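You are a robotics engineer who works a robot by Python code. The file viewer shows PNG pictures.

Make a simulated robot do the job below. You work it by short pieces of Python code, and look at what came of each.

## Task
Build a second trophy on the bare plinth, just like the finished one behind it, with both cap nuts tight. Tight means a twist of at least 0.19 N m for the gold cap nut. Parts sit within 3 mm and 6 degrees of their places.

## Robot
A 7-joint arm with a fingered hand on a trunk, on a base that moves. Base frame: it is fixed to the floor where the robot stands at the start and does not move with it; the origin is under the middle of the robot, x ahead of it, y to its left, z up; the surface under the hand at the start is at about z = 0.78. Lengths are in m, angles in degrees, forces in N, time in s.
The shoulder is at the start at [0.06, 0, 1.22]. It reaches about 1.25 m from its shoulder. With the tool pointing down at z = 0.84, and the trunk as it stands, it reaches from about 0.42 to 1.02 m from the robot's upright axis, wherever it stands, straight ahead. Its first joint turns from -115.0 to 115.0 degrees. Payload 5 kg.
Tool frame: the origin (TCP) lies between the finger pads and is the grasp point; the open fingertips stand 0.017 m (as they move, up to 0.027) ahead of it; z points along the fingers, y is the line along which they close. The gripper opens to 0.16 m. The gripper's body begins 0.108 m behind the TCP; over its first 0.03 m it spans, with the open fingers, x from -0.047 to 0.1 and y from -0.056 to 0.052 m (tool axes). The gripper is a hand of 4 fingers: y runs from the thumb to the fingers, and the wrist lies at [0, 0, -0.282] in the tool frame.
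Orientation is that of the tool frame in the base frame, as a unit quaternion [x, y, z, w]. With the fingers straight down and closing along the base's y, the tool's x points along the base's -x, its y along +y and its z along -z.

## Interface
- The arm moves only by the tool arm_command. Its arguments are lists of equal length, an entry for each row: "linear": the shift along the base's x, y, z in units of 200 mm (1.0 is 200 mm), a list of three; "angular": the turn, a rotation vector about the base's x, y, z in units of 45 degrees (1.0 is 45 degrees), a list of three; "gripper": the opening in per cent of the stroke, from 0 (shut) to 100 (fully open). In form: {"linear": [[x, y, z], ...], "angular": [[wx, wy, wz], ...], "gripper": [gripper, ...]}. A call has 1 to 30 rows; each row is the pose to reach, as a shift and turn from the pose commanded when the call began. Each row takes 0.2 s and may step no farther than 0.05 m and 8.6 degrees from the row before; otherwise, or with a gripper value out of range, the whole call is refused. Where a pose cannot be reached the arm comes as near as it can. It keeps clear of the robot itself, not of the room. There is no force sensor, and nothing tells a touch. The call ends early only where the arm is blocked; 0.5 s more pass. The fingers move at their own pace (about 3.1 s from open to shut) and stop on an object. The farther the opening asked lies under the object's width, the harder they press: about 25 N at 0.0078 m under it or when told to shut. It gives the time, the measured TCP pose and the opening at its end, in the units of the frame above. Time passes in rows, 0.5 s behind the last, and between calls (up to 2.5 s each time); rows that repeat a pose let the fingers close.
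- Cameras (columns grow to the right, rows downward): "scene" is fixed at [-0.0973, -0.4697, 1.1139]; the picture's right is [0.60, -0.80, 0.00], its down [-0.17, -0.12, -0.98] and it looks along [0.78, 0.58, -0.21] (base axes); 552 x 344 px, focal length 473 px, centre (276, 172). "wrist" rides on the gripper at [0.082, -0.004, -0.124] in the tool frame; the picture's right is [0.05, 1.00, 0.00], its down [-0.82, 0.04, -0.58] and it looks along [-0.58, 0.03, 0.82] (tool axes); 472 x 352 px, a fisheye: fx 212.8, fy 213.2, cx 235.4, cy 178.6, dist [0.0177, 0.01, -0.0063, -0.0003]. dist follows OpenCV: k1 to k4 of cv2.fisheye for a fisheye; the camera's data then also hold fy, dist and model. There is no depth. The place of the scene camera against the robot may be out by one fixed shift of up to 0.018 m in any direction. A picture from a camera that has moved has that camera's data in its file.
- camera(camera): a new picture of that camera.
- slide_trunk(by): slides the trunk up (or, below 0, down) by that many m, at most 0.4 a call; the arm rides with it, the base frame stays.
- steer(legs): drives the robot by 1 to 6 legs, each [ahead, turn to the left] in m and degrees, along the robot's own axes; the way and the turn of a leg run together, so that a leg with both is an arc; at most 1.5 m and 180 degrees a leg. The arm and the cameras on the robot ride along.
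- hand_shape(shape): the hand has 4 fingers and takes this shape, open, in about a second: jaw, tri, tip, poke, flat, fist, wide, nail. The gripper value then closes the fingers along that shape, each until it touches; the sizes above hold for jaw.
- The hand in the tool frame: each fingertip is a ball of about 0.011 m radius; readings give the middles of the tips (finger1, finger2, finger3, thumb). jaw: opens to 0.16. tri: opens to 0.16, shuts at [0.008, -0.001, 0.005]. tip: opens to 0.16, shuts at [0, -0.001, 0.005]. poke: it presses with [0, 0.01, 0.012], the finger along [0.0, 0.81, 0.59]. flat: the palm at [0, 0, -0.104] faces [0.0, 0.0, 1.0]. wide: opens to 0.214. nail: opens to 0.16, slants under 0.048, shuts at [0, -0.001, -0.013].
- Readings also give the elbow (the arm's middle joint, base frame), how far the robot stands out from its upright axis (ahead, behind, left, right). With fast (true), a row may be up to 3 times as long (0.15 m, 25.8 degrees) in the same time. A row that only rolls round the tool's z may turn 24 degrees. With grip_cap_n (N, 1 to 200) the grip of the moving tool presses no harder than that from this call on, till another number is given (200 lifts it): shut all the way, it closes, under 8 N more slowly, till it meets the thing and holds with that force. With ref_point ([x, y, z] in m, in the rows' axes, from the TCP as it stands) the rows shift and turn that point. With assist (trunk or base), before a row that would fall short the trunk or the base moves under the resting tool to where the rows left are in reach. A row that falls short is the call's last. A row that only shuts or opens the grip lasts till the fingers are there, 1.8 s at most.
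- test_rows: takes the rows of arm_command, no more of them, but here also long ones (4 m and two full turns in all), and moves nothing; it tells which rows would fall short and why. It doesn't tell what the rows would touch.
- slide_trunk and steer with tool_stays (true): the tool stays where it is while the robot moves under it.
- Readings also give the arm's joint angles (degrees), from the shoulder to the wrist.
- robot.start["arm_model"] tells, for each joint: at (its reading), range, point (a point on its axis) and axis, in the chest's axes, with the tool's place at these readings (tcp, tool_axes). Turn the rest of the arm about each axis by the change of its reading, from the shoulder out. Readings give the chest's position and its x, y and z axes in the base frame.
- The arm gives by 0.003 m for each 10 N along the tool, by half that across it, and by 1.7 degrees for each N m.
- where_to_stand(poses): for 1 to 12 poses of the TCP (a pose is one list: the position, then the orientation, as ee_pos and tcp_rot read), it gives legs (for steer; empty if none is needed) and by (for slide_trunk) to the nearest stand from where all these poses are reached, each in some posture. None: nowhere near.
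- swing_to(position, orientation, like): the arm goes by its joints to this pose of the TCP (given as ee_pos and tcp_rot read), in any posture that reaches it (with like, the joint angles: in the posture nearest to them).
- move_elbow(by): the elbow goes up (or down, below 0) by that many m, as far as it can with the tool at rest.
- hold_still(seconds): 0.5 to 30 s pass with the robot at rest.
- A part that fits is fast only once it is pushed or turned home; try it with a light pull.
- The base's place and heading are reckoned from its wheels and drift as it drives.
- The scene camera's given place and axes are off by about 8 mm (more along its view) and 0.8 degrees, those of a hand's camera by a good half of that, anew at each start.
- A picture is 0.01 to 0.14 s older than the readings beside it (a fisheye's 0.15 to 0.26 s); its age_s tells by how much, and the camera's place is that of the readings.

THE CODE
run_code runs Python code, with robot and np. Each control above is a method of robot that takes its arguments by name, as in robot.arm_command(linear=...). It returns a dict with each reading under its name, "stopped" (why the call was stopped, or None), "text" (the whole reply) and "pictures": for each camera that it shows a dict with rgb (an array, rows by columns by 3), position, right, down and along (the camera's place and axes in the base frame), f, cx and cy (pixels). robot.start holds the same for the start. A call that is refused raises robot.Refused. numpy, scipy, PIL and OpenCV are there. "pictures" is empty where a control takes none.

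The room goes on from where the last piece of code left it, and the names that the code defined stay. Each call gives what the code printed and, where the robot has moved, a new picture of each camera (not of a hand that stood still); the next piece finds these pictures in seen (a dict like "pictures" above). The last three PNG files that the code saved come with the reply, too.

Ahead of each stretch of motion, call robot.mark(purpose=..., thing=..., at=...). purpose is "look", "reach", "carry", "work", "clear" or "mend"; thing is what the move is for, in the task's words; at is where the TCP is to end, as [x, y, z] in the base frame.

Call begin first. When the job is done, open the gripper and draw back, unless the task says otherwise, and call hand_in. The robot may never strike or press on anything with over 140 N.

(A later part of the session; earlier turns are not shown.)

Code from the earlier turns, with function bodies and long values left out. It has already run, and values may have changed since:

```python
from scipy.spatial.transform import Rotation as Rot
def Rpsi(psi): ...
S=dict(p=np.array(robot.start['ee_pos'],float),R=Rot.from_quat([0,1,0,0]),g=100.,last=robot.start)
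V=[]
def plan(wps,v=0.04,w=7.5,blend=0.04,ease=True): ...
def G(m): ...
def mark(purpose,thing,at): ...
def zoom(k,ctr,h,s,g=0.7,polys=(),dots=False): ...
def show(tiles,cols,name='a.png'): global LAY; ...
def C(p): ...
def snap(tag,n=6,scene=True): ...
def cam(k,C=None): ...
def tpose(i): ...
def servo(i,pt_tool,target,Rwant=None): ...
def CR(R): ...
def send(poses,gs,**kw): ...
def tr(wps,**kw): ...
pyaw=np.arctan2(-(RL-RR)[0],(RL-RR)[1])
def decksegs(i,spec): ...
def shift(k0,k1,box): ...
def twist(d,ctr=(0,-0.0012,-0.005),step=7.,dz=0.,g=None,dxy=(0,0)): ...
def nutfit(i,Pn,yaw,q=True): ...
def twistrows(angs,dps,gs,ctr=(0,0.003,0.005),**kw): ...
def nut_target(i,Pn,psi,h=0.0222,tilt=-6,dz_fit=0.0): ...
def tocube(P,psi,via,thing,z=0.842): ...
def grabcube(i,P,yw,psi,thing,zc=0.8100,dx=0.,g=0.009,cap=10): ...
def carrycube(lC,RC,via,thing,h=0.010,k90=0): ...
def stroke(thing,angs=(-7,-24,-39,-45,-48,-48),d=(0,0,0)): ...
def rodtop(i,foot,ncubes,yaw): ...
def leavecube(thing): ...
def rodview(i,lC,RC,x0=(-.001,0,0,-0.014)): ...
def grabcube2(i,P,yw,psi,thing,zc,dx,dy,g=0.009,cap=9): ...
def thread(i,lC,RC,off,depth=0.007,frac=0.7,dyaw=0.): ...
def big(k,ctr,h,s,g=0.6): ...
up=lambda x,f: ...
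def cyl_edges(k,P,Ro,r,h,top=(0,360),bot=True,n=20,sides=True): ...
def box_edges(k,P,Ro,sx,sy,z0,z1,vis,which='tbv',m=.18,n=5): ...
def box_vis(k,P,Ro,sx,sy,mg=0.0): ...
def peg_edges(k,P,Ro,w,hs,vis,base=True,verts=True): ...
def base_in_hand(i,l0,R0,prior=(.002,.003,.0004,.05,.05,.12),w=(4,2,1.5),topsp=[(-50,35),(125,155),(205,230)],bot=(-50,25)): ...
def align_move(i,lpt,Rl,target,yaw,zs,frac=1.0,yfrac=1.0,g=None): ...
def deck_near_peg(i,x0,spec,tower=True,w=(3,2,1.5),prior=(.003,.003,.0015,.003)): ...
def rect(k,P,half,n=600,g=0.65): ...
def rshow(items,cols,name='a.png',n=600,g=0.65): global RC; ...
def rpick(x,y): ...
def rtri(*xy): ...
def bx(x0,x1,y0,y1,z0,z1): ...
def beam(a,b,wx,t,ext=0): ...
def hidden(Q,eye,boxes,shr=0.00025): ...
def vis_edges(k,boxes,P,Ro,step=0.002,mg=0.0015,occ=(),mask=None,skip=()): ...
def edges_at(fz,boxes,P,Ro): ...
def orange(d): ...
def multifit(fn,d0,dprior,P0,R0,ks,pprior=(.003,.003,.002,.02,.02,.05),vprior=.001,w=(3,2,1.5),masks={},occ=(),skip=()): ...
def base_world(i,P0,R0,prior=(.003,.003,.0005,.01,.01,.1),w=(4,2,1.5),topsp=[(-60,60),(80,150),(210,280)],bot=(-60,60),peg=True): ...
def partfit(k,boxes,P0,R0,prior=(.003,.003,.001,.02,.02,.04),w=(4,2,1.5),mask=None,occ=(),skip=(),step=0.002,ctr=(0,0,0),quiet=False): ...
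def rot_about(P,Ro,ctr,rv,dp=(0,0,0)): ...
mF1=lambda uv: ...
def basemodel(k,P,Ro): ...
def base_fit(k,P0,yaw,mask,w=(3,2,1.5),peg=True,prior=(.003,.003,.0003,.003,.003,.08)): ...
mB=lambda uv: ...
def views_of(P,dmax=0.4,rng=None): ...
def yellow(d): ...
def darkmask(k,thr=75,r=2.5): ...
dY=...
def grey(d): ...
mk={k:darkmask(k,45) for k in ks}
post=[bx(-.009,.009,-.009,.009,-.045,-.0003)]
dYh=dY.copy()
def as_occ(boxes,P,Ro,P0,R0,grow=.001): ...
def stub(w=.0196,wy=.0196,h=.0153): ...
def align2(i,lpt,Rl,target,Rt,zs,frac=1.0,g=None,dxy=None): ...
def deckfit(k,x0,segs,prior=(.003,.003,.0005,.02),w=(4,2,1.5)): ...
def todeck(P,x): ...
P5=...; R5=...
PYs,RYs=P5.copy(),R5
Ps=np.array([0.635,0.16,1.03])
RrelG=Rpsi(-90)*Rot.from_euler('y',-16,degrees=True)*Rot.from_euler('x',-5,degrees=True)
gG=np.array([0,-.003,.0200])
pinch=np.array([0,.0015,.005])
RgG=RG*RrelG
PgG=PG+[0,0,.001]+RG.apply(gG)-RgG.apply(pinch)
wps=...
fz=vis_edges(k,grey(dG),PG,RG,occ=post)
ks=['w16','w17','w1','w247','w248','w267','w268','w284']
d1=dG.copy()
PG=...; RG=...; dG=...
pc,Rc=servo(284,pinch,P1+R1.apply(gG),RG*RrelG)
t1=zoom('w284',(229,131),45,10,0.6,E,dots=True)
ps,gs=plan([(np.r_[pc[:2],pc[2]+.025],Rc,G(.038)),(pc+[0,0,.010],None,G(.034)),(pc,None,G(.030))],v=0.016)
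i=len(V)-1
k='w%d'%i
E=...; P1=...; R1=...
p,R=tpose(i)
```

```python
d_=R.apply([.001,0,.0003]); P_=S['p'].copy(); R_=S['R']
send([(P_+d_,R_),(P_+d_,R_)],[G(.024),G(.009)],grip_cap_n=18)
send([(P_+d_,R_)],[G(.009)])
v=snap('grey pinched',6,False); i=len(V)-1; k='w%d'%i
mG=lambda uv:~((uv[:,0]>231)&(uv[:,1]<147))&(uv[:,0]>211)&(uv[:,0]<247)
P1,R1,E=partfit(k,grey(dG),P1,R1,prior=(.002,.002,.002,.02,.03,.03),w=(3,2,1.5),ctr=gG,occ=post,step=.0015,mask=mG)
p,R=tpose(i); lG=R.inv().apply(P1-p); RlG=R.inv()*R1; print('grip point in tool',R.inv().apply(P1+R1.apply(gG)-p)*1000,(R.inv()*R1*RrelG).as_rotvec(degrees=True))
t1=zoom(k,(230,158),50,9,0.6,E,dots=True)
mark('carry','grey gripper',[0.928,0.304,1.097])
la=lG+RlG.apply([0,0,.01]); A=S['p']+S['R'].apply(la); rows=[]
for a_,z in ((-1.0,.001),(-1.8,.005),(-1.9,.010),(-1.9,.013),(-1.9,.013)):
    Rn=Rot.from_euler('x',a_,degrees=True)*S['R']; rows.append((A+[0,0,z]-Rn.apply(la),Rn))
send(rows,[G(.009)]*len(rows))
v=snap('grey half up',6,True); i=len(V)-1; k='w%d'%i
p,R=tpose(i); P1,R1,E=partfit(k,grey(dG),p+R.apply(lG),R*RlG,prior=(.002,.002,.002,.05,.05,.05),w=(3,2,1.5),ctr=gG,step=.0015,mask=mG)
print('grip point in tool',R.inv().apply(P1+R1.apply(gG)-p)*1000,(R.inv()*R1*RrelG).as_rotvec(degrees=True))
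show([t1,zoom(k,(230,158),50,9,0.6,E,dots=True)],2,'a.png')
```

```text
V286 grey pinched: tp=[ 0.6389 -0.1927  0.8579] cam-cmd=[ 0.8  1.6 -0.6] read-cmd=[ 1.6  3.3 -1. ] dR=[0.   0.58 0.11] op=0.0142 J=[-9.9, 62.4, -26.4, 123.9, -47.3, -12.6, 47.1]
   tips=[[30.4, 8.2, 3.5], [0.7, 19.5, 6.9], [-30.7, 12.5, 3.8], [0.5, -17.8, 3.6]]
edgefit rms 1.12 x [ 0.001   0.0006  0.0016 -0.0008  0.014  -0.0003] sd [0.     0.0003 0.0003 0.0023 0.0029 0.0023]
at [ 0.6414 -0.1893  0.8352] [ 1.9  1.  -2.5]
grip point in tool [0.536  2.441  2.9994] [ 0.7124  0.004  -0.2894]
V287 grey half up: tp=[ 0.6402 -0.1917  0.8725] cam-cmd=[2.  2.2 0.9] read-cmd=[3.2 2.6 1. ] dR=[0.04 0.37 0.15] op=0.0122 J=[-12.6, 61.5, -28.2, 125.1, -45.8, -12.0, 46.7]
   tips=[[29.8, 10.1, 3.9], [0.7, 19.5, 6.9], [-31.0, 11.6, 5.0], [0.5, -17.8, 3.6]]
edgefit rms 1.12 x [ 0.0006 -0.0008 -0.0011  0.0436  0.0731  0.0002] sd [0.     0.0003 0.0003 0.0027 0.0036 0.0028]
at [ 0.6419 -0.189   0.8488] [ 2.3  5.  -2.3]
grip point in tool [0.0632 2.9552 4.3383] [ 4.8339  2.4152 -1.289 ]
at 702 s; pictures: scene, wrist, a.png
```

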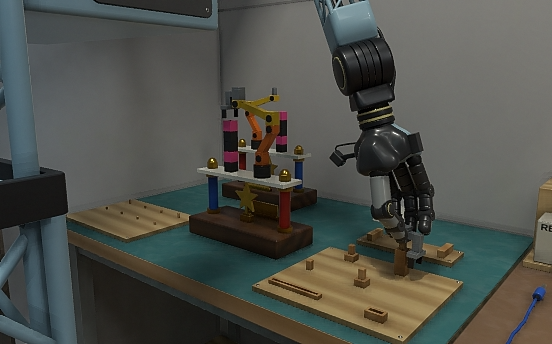

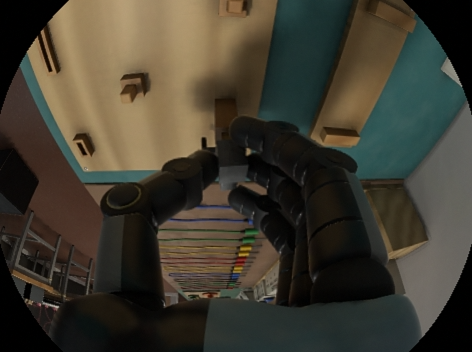

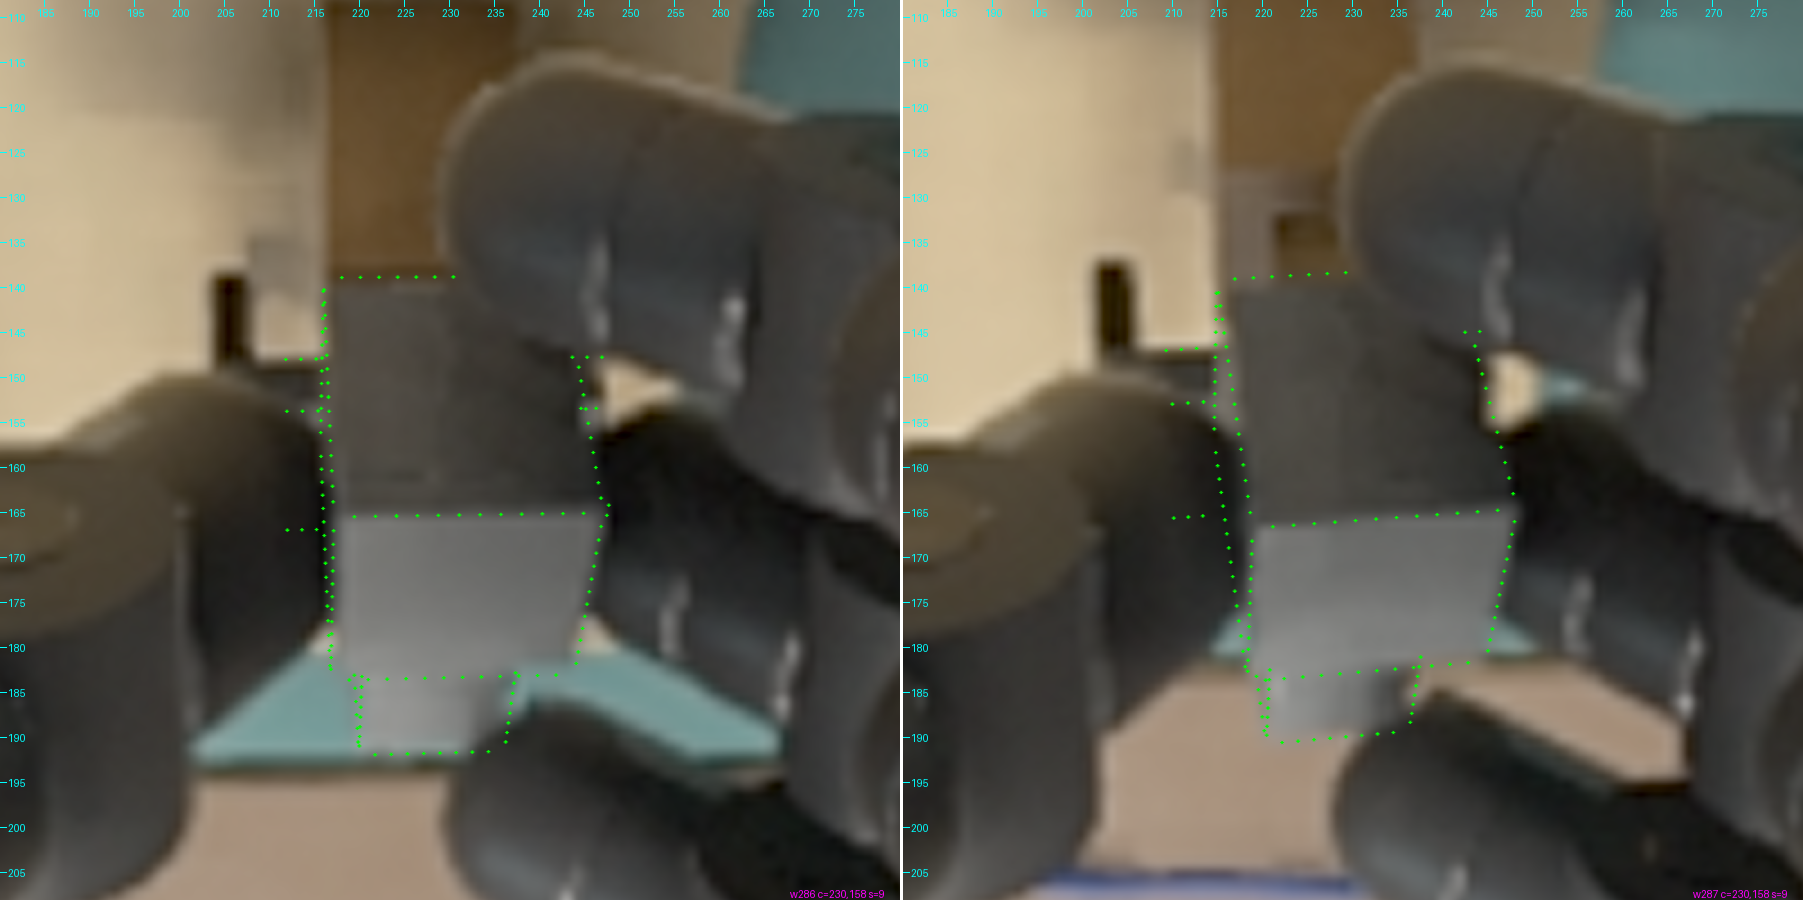

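```python
lG=R.inv().apply(P1-p); RlG=R.inv()*R1
P_=S['p'].copy(); R_=S['R']
send([(P_+[0,0,z],R_) for z in (.004,.012,.024,.034,.036)],[G(.009)]*5)
v=snap('grey lifted',8,True); i=len(V)-1; k='w%d'%i
p,R=tpose(i); P1,R1,E=partfit(k,grey(dG),p+R.apply(lG),R*RlG,prior=(.002,.002,.002,.05,.05,.05),w=(4,2,1.5),ctr=gG,step=.0015,mask=lambda uv:mG(uv)|((uv[:,0]<212)&(uv[:,1]<148)))
print('grip point in tool',R.inv().apply(P1+R1.apply(gG)-p)*1000,(R.inv()*R1*RrelG).as_rotvec(degrees=True))
show([zoom(k,(230,158),50,9,0.6,E,dots=True),zoom('s%d'%i,P1+[0,-.012,0],30,15,0.7,edges_at(vis_edges('s%d'%i,grey(dG),P1,R1),grey(dG),P1,R1),dots=True)],2,'a.png')
```

```text
V288 grey lifted: tp=[ 0.6414 -0.1936  0.9073] cam-cmd=[ 3.2  0.3 -0.3] read-cmd=[ 2.1  1.6 -0.1] dR=[0.06 0.26 0.21] op=0.0107 J=[-10.8, 56.3, -27.0, 126.9, -47.9, -8.7, 45.9]
   tips=[[29.6, 11.5, 5.2], [0.7, 19.5, 6.9], [-31.0, 11.6, 5.0], [0.3, -18.3, 4.3]]
edgefit rms 1.21 x [ 0.0003 -0.0023 -0.0022 -0.0021 -0.0406 -0.021 ] sd [0.     0.0003 0.0003 0.0025 0.0017 0.0026]
at [ 0.6443 -0.1933  0.8813] [ 2.4  2.6 -3.5]
grip point in tool [-1.5192  3.1549  7.1123] [2.8903 2.2903 0.4629]
at 703 s; pictures: scene, wrist, a.png
```

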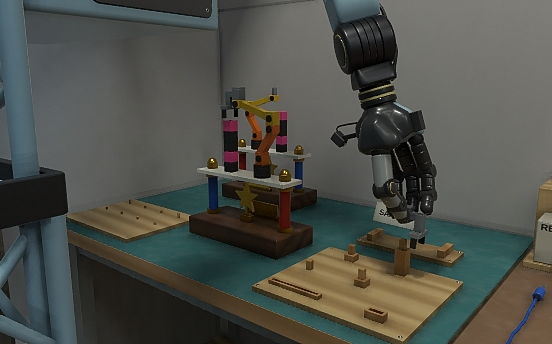

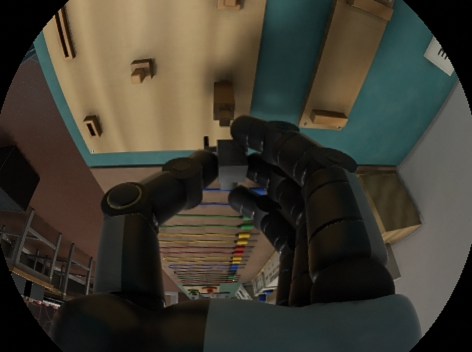

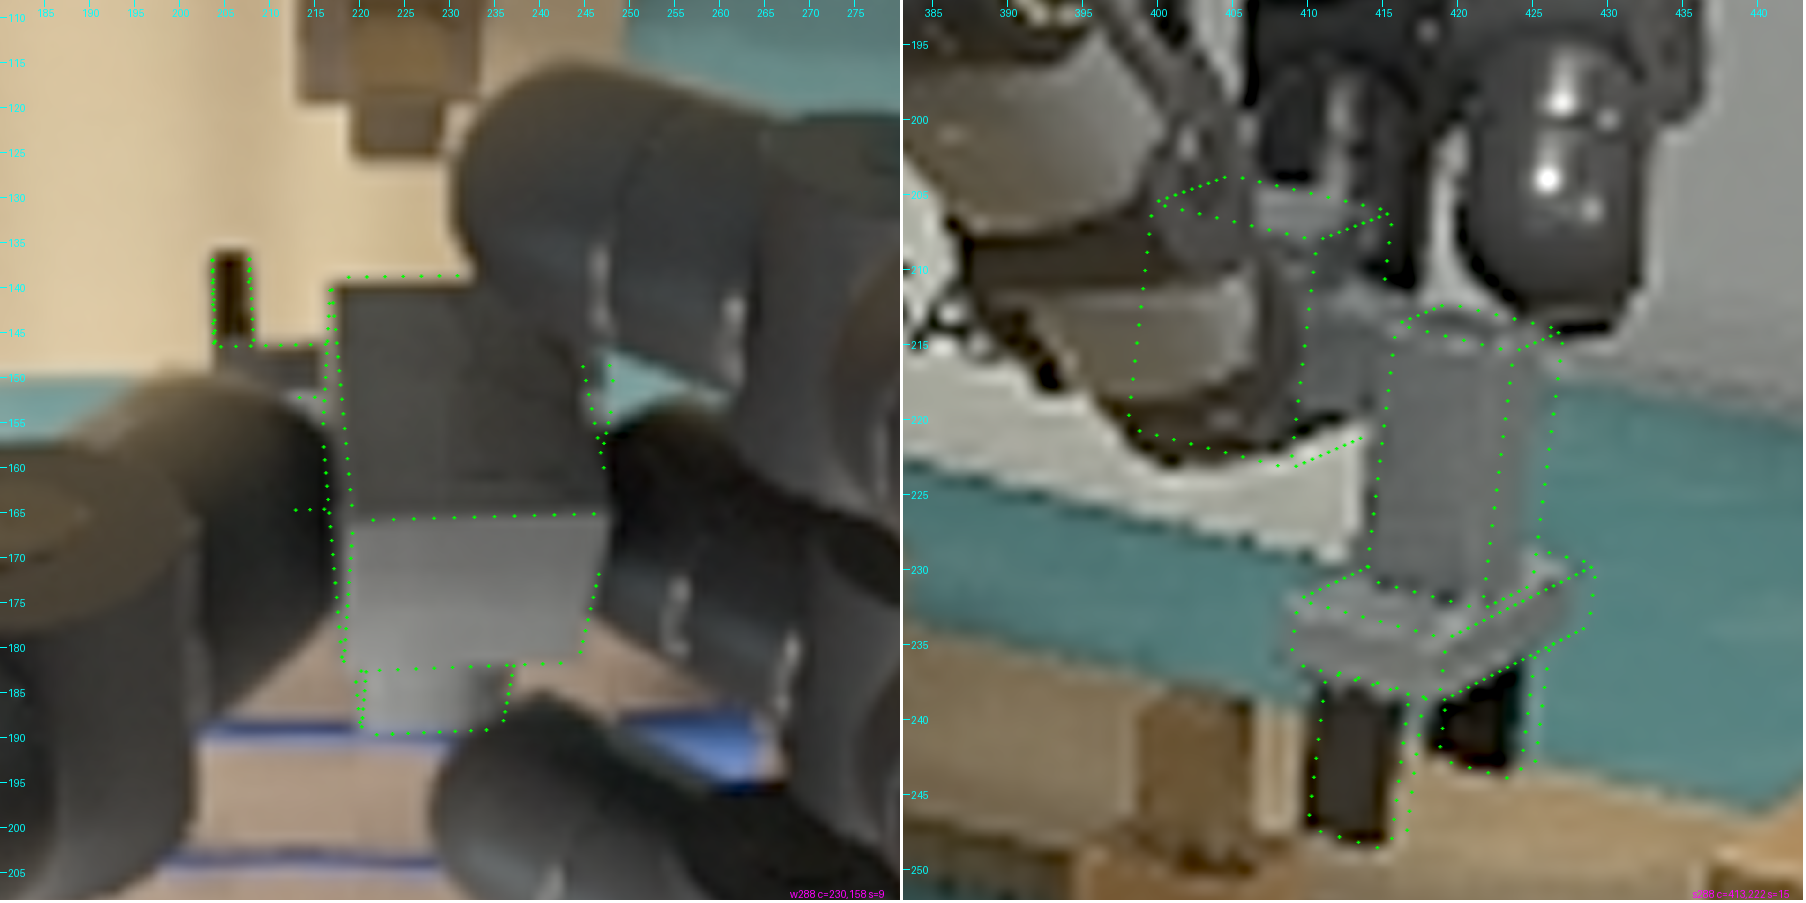

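```python
lG=R.inv().apply(P1-p); RlG=R.inv()*R1
cw=R.inv().apply(cam(k)['position']-p); rayG=(lG-cw)/np.linalg.norm(lG-cw); lG=lG-rayG*.001; print(lG*1000)
TOPY=PYs+[0,0,-.001]+RYs.apply([0,-dY[3],dY[5]]); print(TOPY)
RtG=Rot.from_euler('xyz',[1.3,0.2,-3.3],degrees=True)
Rw=RtG*RlG.inv(); Pw=TOPY-Rw.apply(lG); print(Pw,Rw.as_matrix().round(2))
wps=[([0.665,-0.195,0.985],None,None),([0.80,-0.13,1.11],CR(Rw),None),([0.86,0.12,1.18],None,None),(C(Pw+[-.005,-.01,.078]),None,None),(C(Pw+[0,0,.040]),None,None)]
print(tr(wps,v=.033))
ps,gs=plan(wps,v=.033); send(ps+[ps[-1]],gs+[gs[-1]])
v=snap('grey over peg',8,True); i=len(V)-1; k='w%d'%i
p,R=tpose(i); P1,R1=p+R.apply(lG),R*RlG
mG2=lambda uv:mG(uv)|((uv[:,0]<212)&(uv[:,1]<148))
E=edges_at(vis_edges(k,grey(dG),P1,R1,mask=mG2),grey(dG),P1,R1)
EY=edges_at(vis_edges(k,yellow(dYh),PYs,RYs,occ=as_occ(grey(dG),P1,R1,PYs,RYs)),yellow(dYh),PYs,RYs)
show([zoom(k,(230,120),110,4,0.6,E+EY,dots=True),zoom(k,(228,140),55,8,0.5,E+EY,dots=True)],2,'a.png')
```

```text
[ 8.077   0.7053 24.0997]
[0.9291 0.305  1.0748]
[0.9251 0.3044 1.0999] [[ 0.05  0.99  0.12]
 [ 0.95 -0.01 -0.3 ]
 [-0.29  0.13 -0.95]]
every row is in reach (25 rows)
V289 grey over peg: tp=[0.9266 0.3048 1.1388] cam-cmd=[ 5.5  1.9 -1.6] read-cmd=[ 6.   3.8 -1.6] dR=[ 0.34  0.51 -0.05] op=0.012 J=[-20.8, 53.6, 12.5, 70.1, -31.4, 63.6, 46.6]
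   tips=[[29.7, 12.0, 5.0], [0.4, 18.9, 6.9], [-29.9, 13.7, 4.8], [-0.7, -18.7, 4.2]]
at 709 s; pictures: scene, wrist, a.png
```

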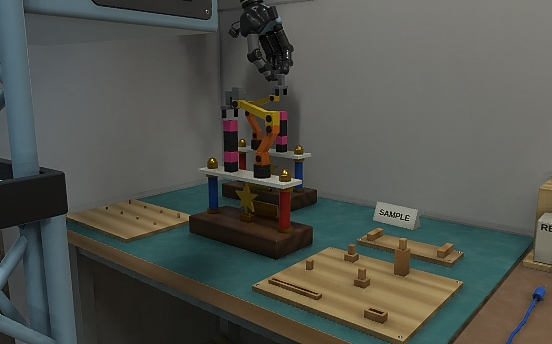

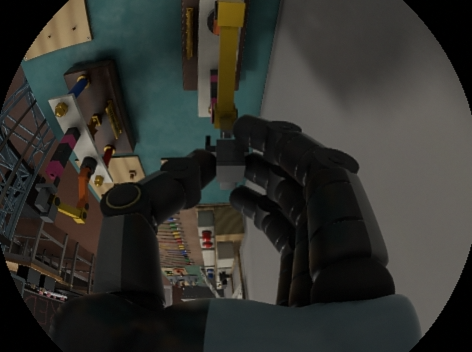

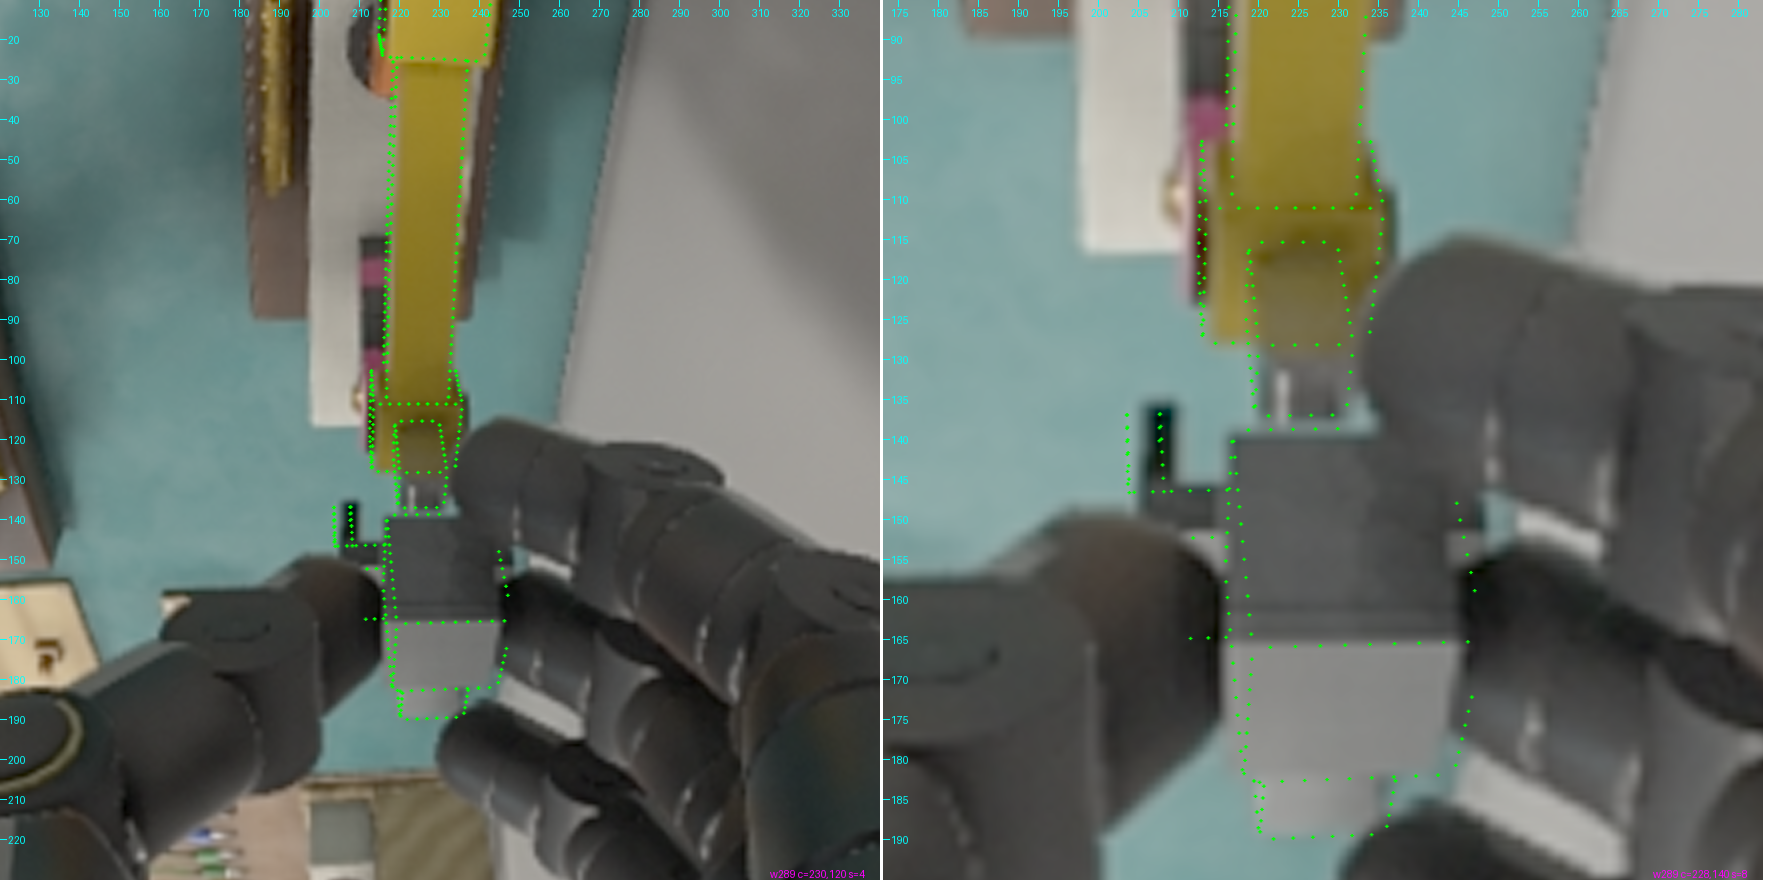

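```python
dGh=dG.copy(); dGh[7]=.0393; dGh[0]=.0198
def grey(d):
    sx,sy,h1,oy,st,zt,zp,px,py,pt,fy,fl=d
    return [bx(-sx/2,sx/2,-sy/2,sy/2,0,h1),bx(-st/2,st/2,-oy-st/2,-oy+st/2,zp,zt),bx(-px/2,px/2,-oy-py/2,-oy+py/2,zp-pt,zp),
            bx(-px/2,-px/2+.004,-oy-fy/2,-oy+fy/2,zp-pt-fl,zp-pt),bx(px/2-.004,px/2,-oy-fy/2,-oy+fy/2,zp-pt-fl,zp-pt),dict(bx(-st/2+.0005,st/2-.0005,-oy+st/2,-sy/2,zt-.012,zt),noedge=True)]
mG3=lambda uv:(~((uv[:,0]>233)&(uv[:,1]<148))&(uv[:,0]>213)&(uv[:,0]<249)&~((uv[:,0]>231)&(uv[:,1]>185)))|((uv[:,0]<213)&(uv[:,1]<149))
P2,R2=rot_about(P1,R1,gG,[0,-3,1.2],[-.001,0,0])
for _ in range(2): P2,R2,E=partfit(k,grey(dGh),P2,R2,prior=(.002,.002,.002,.05,.05,.05),w=(2.5,2,1.5),ctr=gG,step=.0012,mask=mG3)
print('grip point in tool',R.inv().apply(P2+R2.apply(gG)-p)*1000,(R.inv()*R2*RrelG).as_rotvec(degrees=True), R.inv().apply(P2-p)*1000)
mY=lambda uv:~((uv[:,0]>232)&(uv[:,1]>116))
gT=np.array([0,-dY[3],dY[5]])
P5,R5,EY=partfit(k,yellow(dYh),PYs+[0.0005,-.001,-.001],RYs,prior=(.003,.003,.0007,.01,.02,.03),w=(2.5,2,1.5),occ=as_occ(grey(dGh),P2,R2,PYs,RYs),mask=mY,ctr=gT,step=.0015)
T2=P5+R5.apply(gT); print('top',T2,'off',(P2-T2)*1000)
show([zoom(k,(230,120),110,4,0.6,E+EY,dots=True),zoom(k,(228,146),49,9,0.5,E+EY,dots=True)[:880,:880]],2,'a.png')
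```

```text
edgefit rms 0.94 x [-0.0006  0.0006  0.      0.0009 -0.0099  0.0048] sd [0.     0.0003 0.0002 0.0018 0.0013 0.0021]
at [0.9298 0.3061 1.1137] [ 1.9 -2.6 -2.1]
edgefit rms 0.93 x [-0.     -0.     -0.      0.0002  0.0003  0.0005] sd [0.     0.0003 0.0002 0.0018 0.0013 0.002 ]
at [0.9298 0.3061 1.1137] [ 1.9 -2.6 -2.1]
grip point in tool [-0.5939  1.5871  5.8682] [-0.9268  2.6034 -0.0143] [ 8.6266  0.2749 23.8198]
edgefit rms 1.21 x [ 0.0001 -0.      0.0004  0.0178 -0.0438  0.0062] sd [0.     0.0001 0.0002 0.0056 0.0026 0.0011]
at [0.9355 0.3966 1.0322] [ 1.9 -2.1 -2.6]
top [0.9296 0.3039 1.0752] off [ 0.1887  2.2014 38.4673]
at 709 s; pictures: a.png
```

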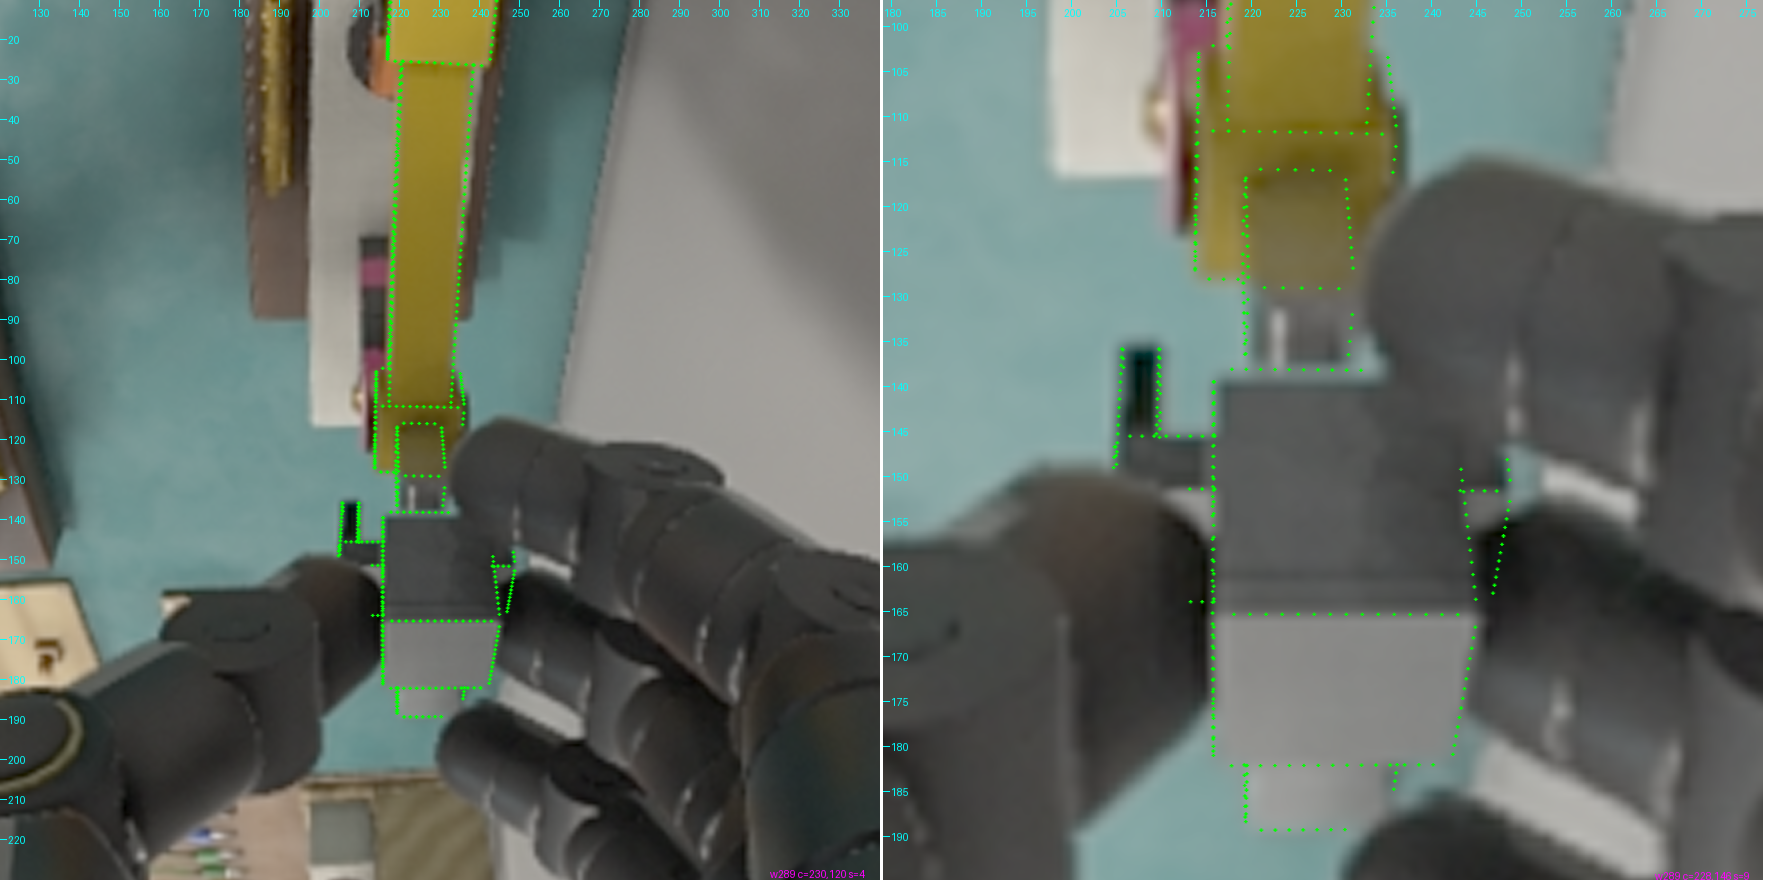

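```python
lG=R.inv().apply(P2+[0,0,.0005]-p); RlG=R.inv()*R2; dGh[2]=.0259
for j_ in (5,6): dGh[j_]-=.0005
RtG=Rot.from_euler('xyz',[1.6,-0.3,-2.9],degrees=True)
align2(289,lG,RlG,T2,RtG,[.034,.028,.023,.0205,.0205])
v=snap('grey at tip',8,True); i=len(V)-1; k='w%d'%i
p,R=tpose(i); P2,R2,E=partfit(k,grey(dGh),p+R.apply(lG),R*RlG,prior=(.002,.001,.0003,.03,.05,.05),w=(2.5,2,1.5),ctr=gG,step=.0012,mask=mG3)
P5,R5,EY=partfit(k,yellow(dYh),P5,R5,prior=(.003,.003,.0005,.01,.02,.03),w=(2.5,2,1.5),occ=as_occ(grey(dGh),P2,R2,P5,R5),mask=mY,ctr=gT,step=.0015)
T2=P5+R5.apply(gT); print('top',T2,'off',(P2-T2)*1000)
sk='s%d'%i
show([zoom(k,(228,146),49,9,0.5,E+EY,dots=True),zoom(sk,(274,95),21,21,0.7,edges_at(vis_edges(sk,grey(dGh),P2,R2,step=.003),grey(dGh),P2,R2)+edges_at(vis_edges(sk,yellow(dYh),P5,R5,step=.003),yellow(dYh),P5,R5),dots=True)],2,'a.png')
```

```text
offset mm [ 0.2  2.2 39. ] turn [-0.2  2.3 -0.8]
V290 grey at tip: tp=[0.9255 0.3012 1.1218] cam-cmd=[ 3.6  0.4 -0.2] read-cmd=[3.6 1.  0.7] dR=[0.12 0.41 0.35] op=0.0112 J=[-20.5, 55.6, 12.6, 68.3, -30.5, 65.2, 45.5]
   tips=[[30.0, 12.9, 6.1], [0.2, 20.1, 7.0], [-29.8, 13.5, 6.3], [-0.7, -18.7, 4.2]]
edgefit rms 0.81 x [ 0.0002  0.0003 -0.0001  0.0182  0.0041 -0.0018] sd [0.     0.0002 0.0002 0.0019 0.0013 0.0019]
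at [0.9278 0.3031 1.0971] [ 2.4 -0.1 -2.6]
edgefit rms 1.21 x [-0.0011  0.0001  0.0006  0.0158  0.0141 -0.0047] sd [0.0001 0.0001 0.0002 0.0059 0.0029 0.0012]
at [0.9342 0.3973 1.0342] [ 2.8 -1.3 -2.9]
top [0.9285 0.304  1.0758] off [-0.6908 -0.9836 21.3069]
at 710 s; pictures: scene, wrist, a.png
```

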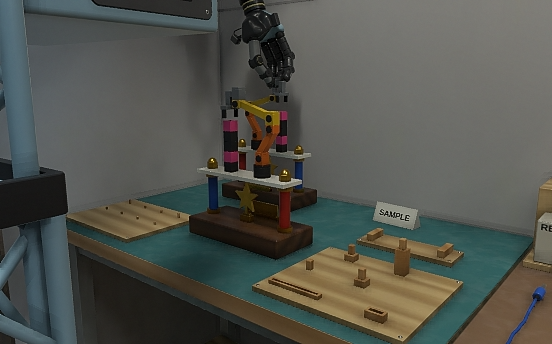

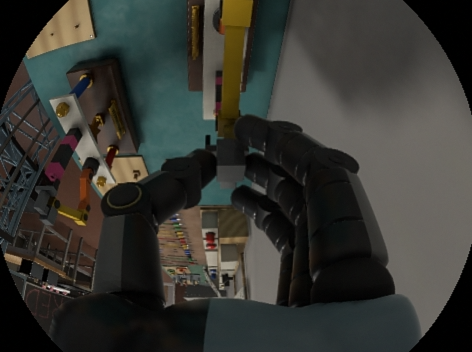

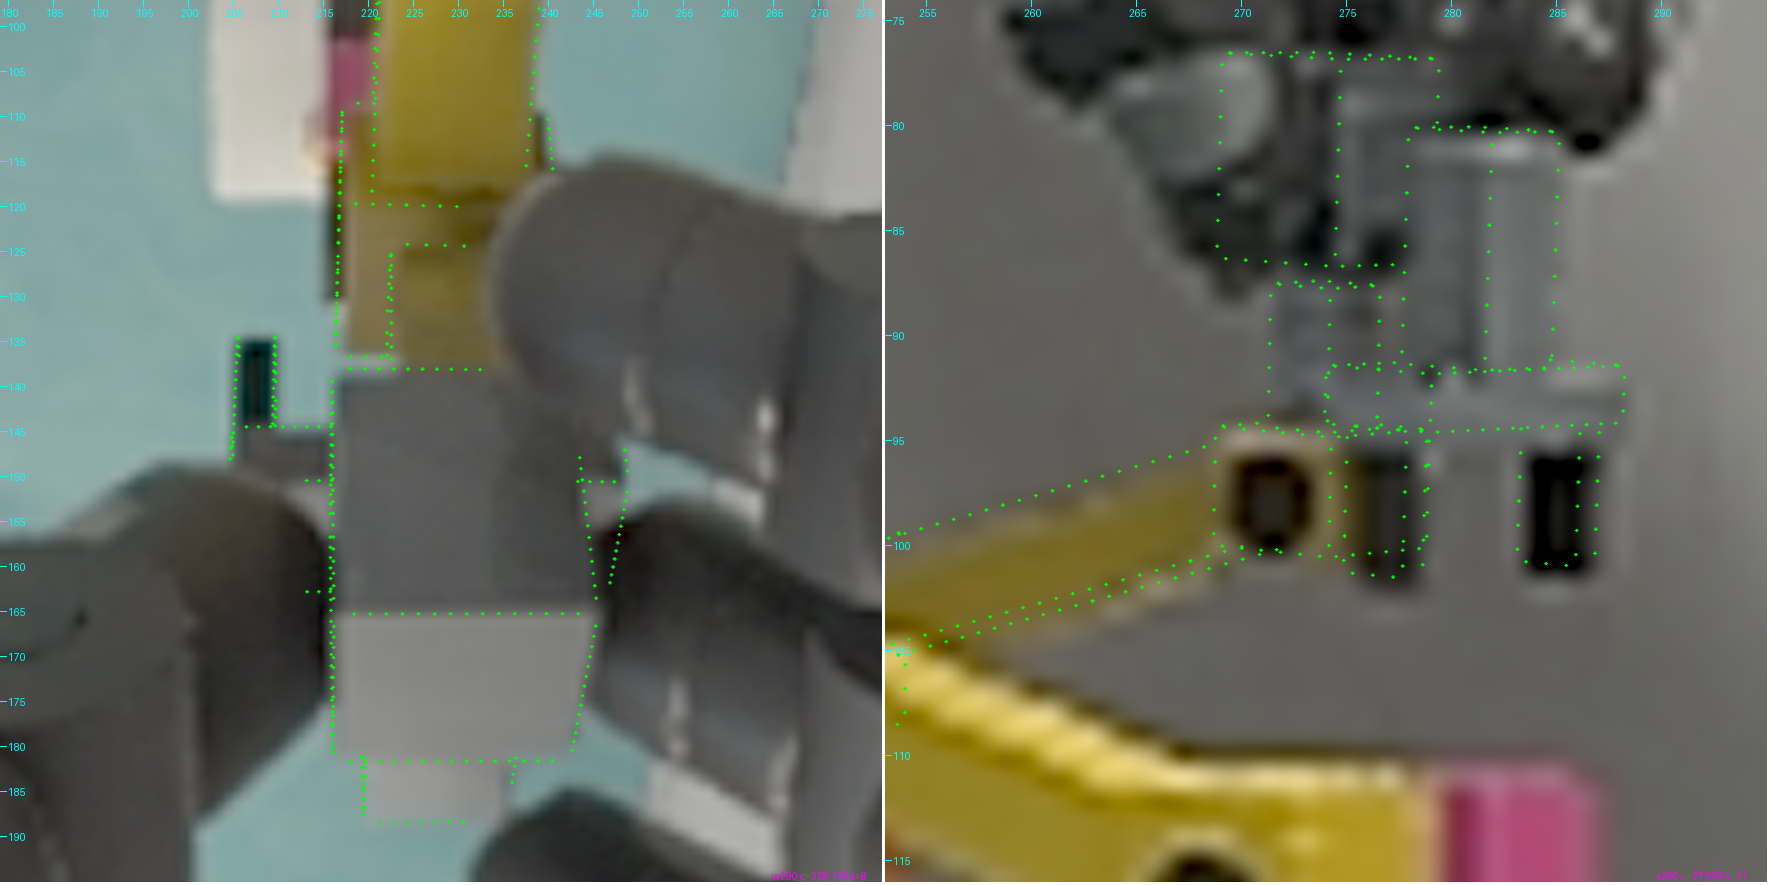

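```python
lG=R.inv().apply(P2-p); RlG=R.inv()*R2; P5a,R5a=P5.copy(),R5
align2(290,lG,RlG,T2+[0,-.0002,0],RtG,[.0205,.018,.015,.012,.0095,.0095],frac=.7)
v=snap('grey on peg',8,True); i=len(V)-1; k='w%d'%i
p,R=tpose(i); P2,R2,E=partfit(k,grey(dGh),p+R.apply(lG),R*RlG,prior=(.002,.001,.0005,.03,.05,.05),w=(2.5,2,1.5),ctr=gG,step=.0012,mask=mG3)
P5,R5,EY=partfit(k,yellow(dYh),P5,R5,prior=(.003,.003,.001,.02,.02,.03),w=(3,2,1.5),occ=as_occ(grey(dGh),P2,R2,P5,R5),mask=mY,ctr=gT,step=.0015)
T2=P5+R5.apply(gT); print('top',T2,'off',(P2-T2)*1000)
sk='s%d'%i; print('yellow beam in scene',shift('s290',sk,(256,92,272,105)))
show([zoom(k,(228,146),49,9,0.5,E+EY,dots=True),zoom(sk,(274,95),21,21,0.7,edges_at(vis_edges(sk,grey(dGh),P2,R2,step=.003),grey(dGh),P2,R2)+edges_at(vis_edges(sk,yellow(dYh),P5,R5,step=.003),yellow(dYh),P5,R5),dots=True)],2,'a.png')
```

```text
offset mm [-0.7 -0.8 21.3] turn [-0.6 -0.1 -0.2]
V291 grey on peg: tp=[0.9247 0.3007 1.1089] cam-cmd=[ 2.1 -1.2 -1.4] read-cmd=[ 1.1  1.6 -1.2] dR=[-0.    0.45  0.01] op=0.0113 J=[-21.1, 56.7, 12.0, 67.9, -30.7, 65.2, 46.5]
   tips=[[30.1, 10.9, 4.9], [0.2, 20.1, 7.0], [-29.8, 13.6, 5.2], [-0.7, -18.7, 4.2]]
edgefit rms 1.04 x [ 0.0003  0.0006  0.0006 -0.0035  0.0051 -0.0039] sd [0.     0.0003 0.0002 0.0021 0.0014 0.0021]
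at [0.9272 0.3027 1.0847] [ 1.5  0.1 -3.4]
edgefit rms 1.10 x [-0.0018 -0.0016 -0.0004 -0.0086 -0.0164 -0.0223] sd [0.0001 0.0001 0.0002 0.0061 0.003  0.0011]
at [0.9352 0.3952 1.033 ] [ 2.3 -2.2 -4.2]
top [0.9267 0.3024 1.0754] off [0.495  0.2967 9.3384]
yellow beam in scene (array([-0.43,  0.07]), 0.7963)
at 712 s; pictures: scene, wrist, a.png
```

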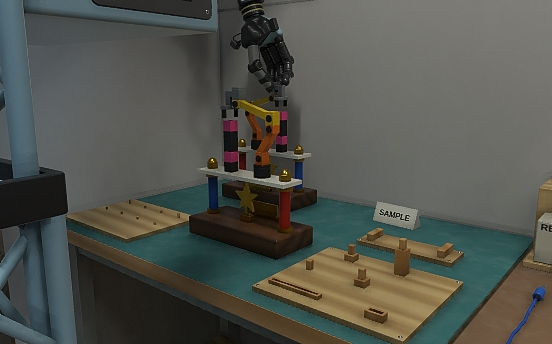

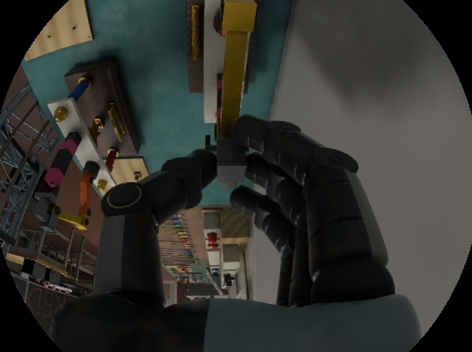

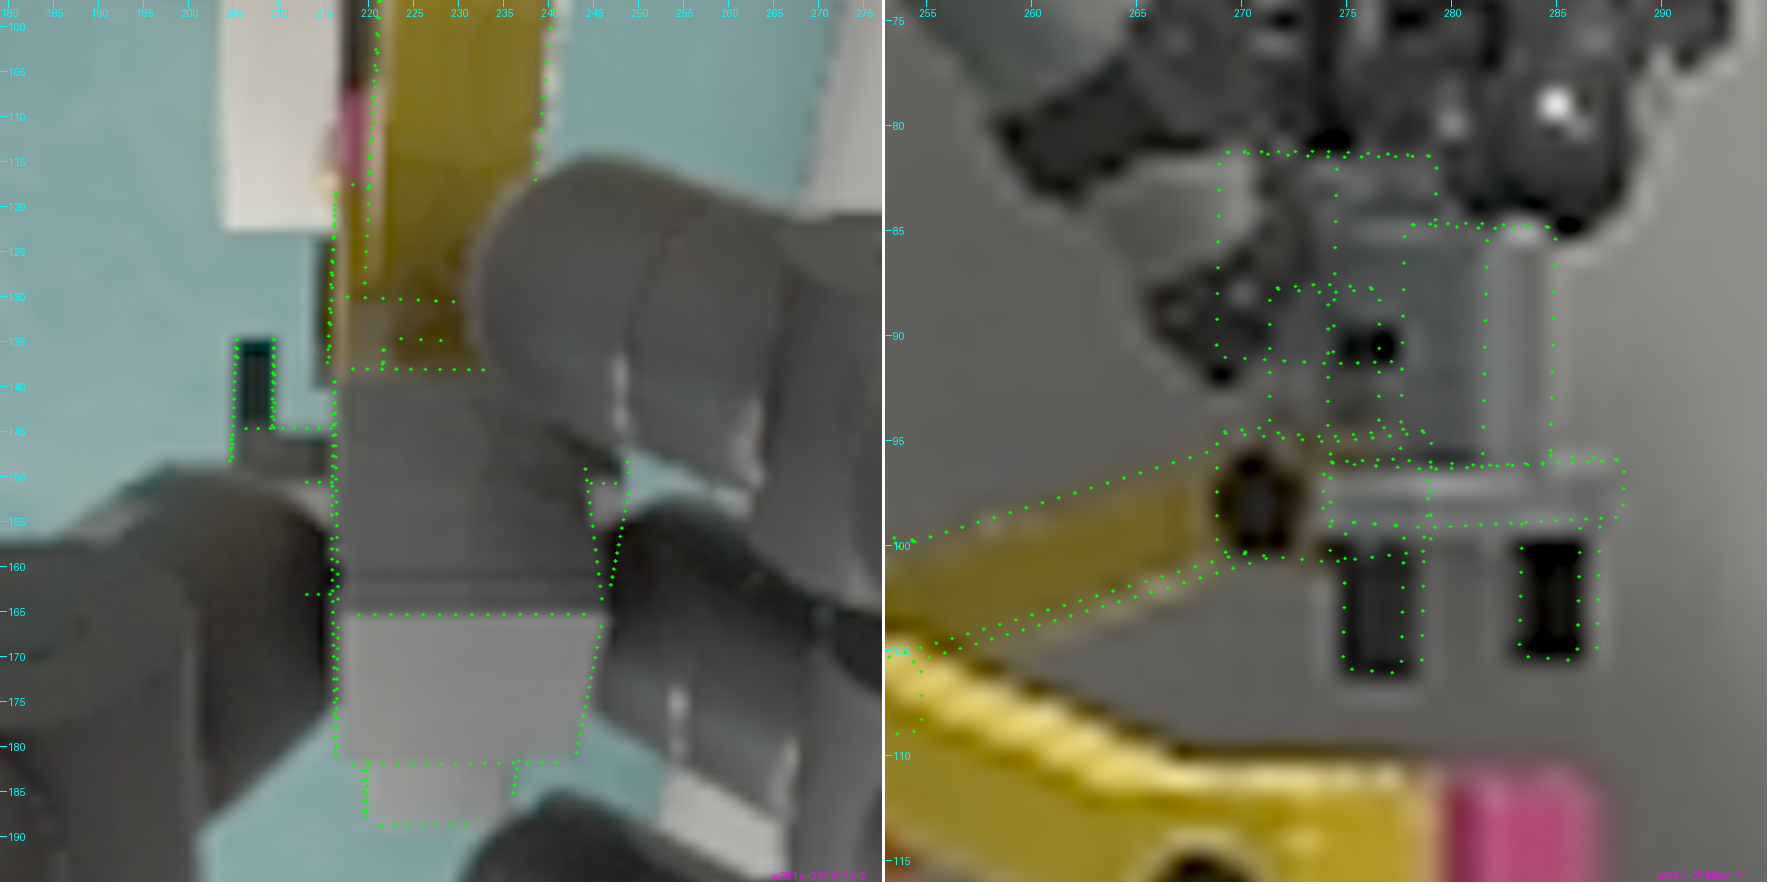

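```python
segs=decksegs(291,[('-x',-.122,.06),('+x',.0,.06)])
xd,Ed=deckfit('w291',np.array([-.001,0,-.0005,-.0186]),segs,prior=(.003,.003,.0005,.002))
print('deck yaw',np.degrees(pyaw+xd[3]))
print('grey hub',todeck(P2,xd)*1000,'grey fingers',todeck(P2+R2.apply([0,-dG[3],-.037]),xd)*1000,'yellow hub',todeck(P5,xd)*1000)
show([zoom('w291',(230,90),88,5,0.6,Ed+E+EY,dots=True)],1,'a.png')
```

```text
edgefit rms 0.86 x [-0.0014  0.     -0.     -0.0164] sd [0.0002 0.003  0.0004 0.0012]
deck yaw -3.6111547007847067
grey hub [ -1.788  -21.3361 162.9422] grey fingers [ -1.7208 -45.9407 125.2849] yellow hub [  0.3442  71.4542 111.2403]
at 712 s; pictures: a.png
```

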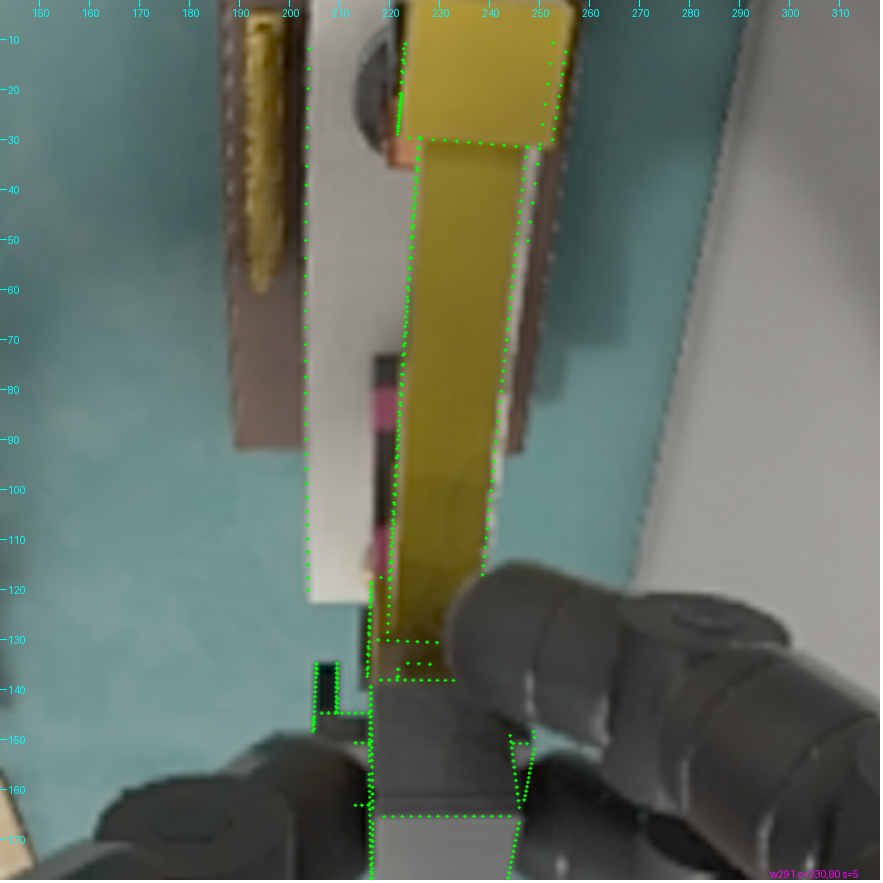

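```python
mark('work','grey gripper',[0.927,0.301,1.098])
lG=R.inv().apply(P2-p); RlG=R.inv()*R2
P_=S['p'].copy(); R_=S['R']
send([(P_+[dx,0,-z],R_) for dx,z in ((.0006,.003),(.0012,.006),(.0015,.009),(.0015,.0108),(.0015,.0108))],[G(.009)]*5)
v=snap('grey down',8,True); i=len(V)-1; k='w%d'%i
p,R=tpose(i); P2,R2,E=partfit(k,grey(dGh),p+R.apply(lG),R*RlG,prior=(.002,.001,.0005,.03,.05,.05),w=(2.5,2,1.5),ctr=gG,step=.0012,mask=mG3)
sk='s%d'%i; print('yellow beam in scene',shift('s291',sk,(254,94,266,105)))
show([zoom(k,(228,146),49,9,0.5),zoom(sk,(274,95),21,21,0.7,edges_at(vis_edges(sk,grey(dGh),P2,R2,step=.003),grey(dGh),P2,R2)+edges_at(vis_edges(sk,yellow(dYh),P5,R5,step=.003),yellow(dYh),P5,R5),dots=True)],2,'a.png')
```

```text
V292 grey down: tp=[0.9277 0.3028 1.0976] cam-cmd=[ 3.6  0.9 -1.9] read-cmd=[ 5.   1.7 -0.9] dR=[-0.06  0.44 -0.04] op=0.0112 J=[-21.2, 57.7, 11.8, 67.3, -30.8, 64.8, 46.5]
   tips=[[30.1, 10.9, 4.9], [0.2, 20.1, 7.0], [-29.8, 13.6, 5.2], [-0.7, -18.7, 4.2]]
edgefit rms 0.87 x [-0.0002  0.0008  0.0007 -0.005  -0.0053  0.0046] sd [0.     0.0002 0.0002 0.0023 0.0013 0.0019]
at [0.9301 0.3055 1.0741] [ 1.2 -0.3 -3.1]
yellow beam in scene (array([-0.07,  0.06]), 0.6601)
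at 713 s; pictures: scene, wrist, a.png
```

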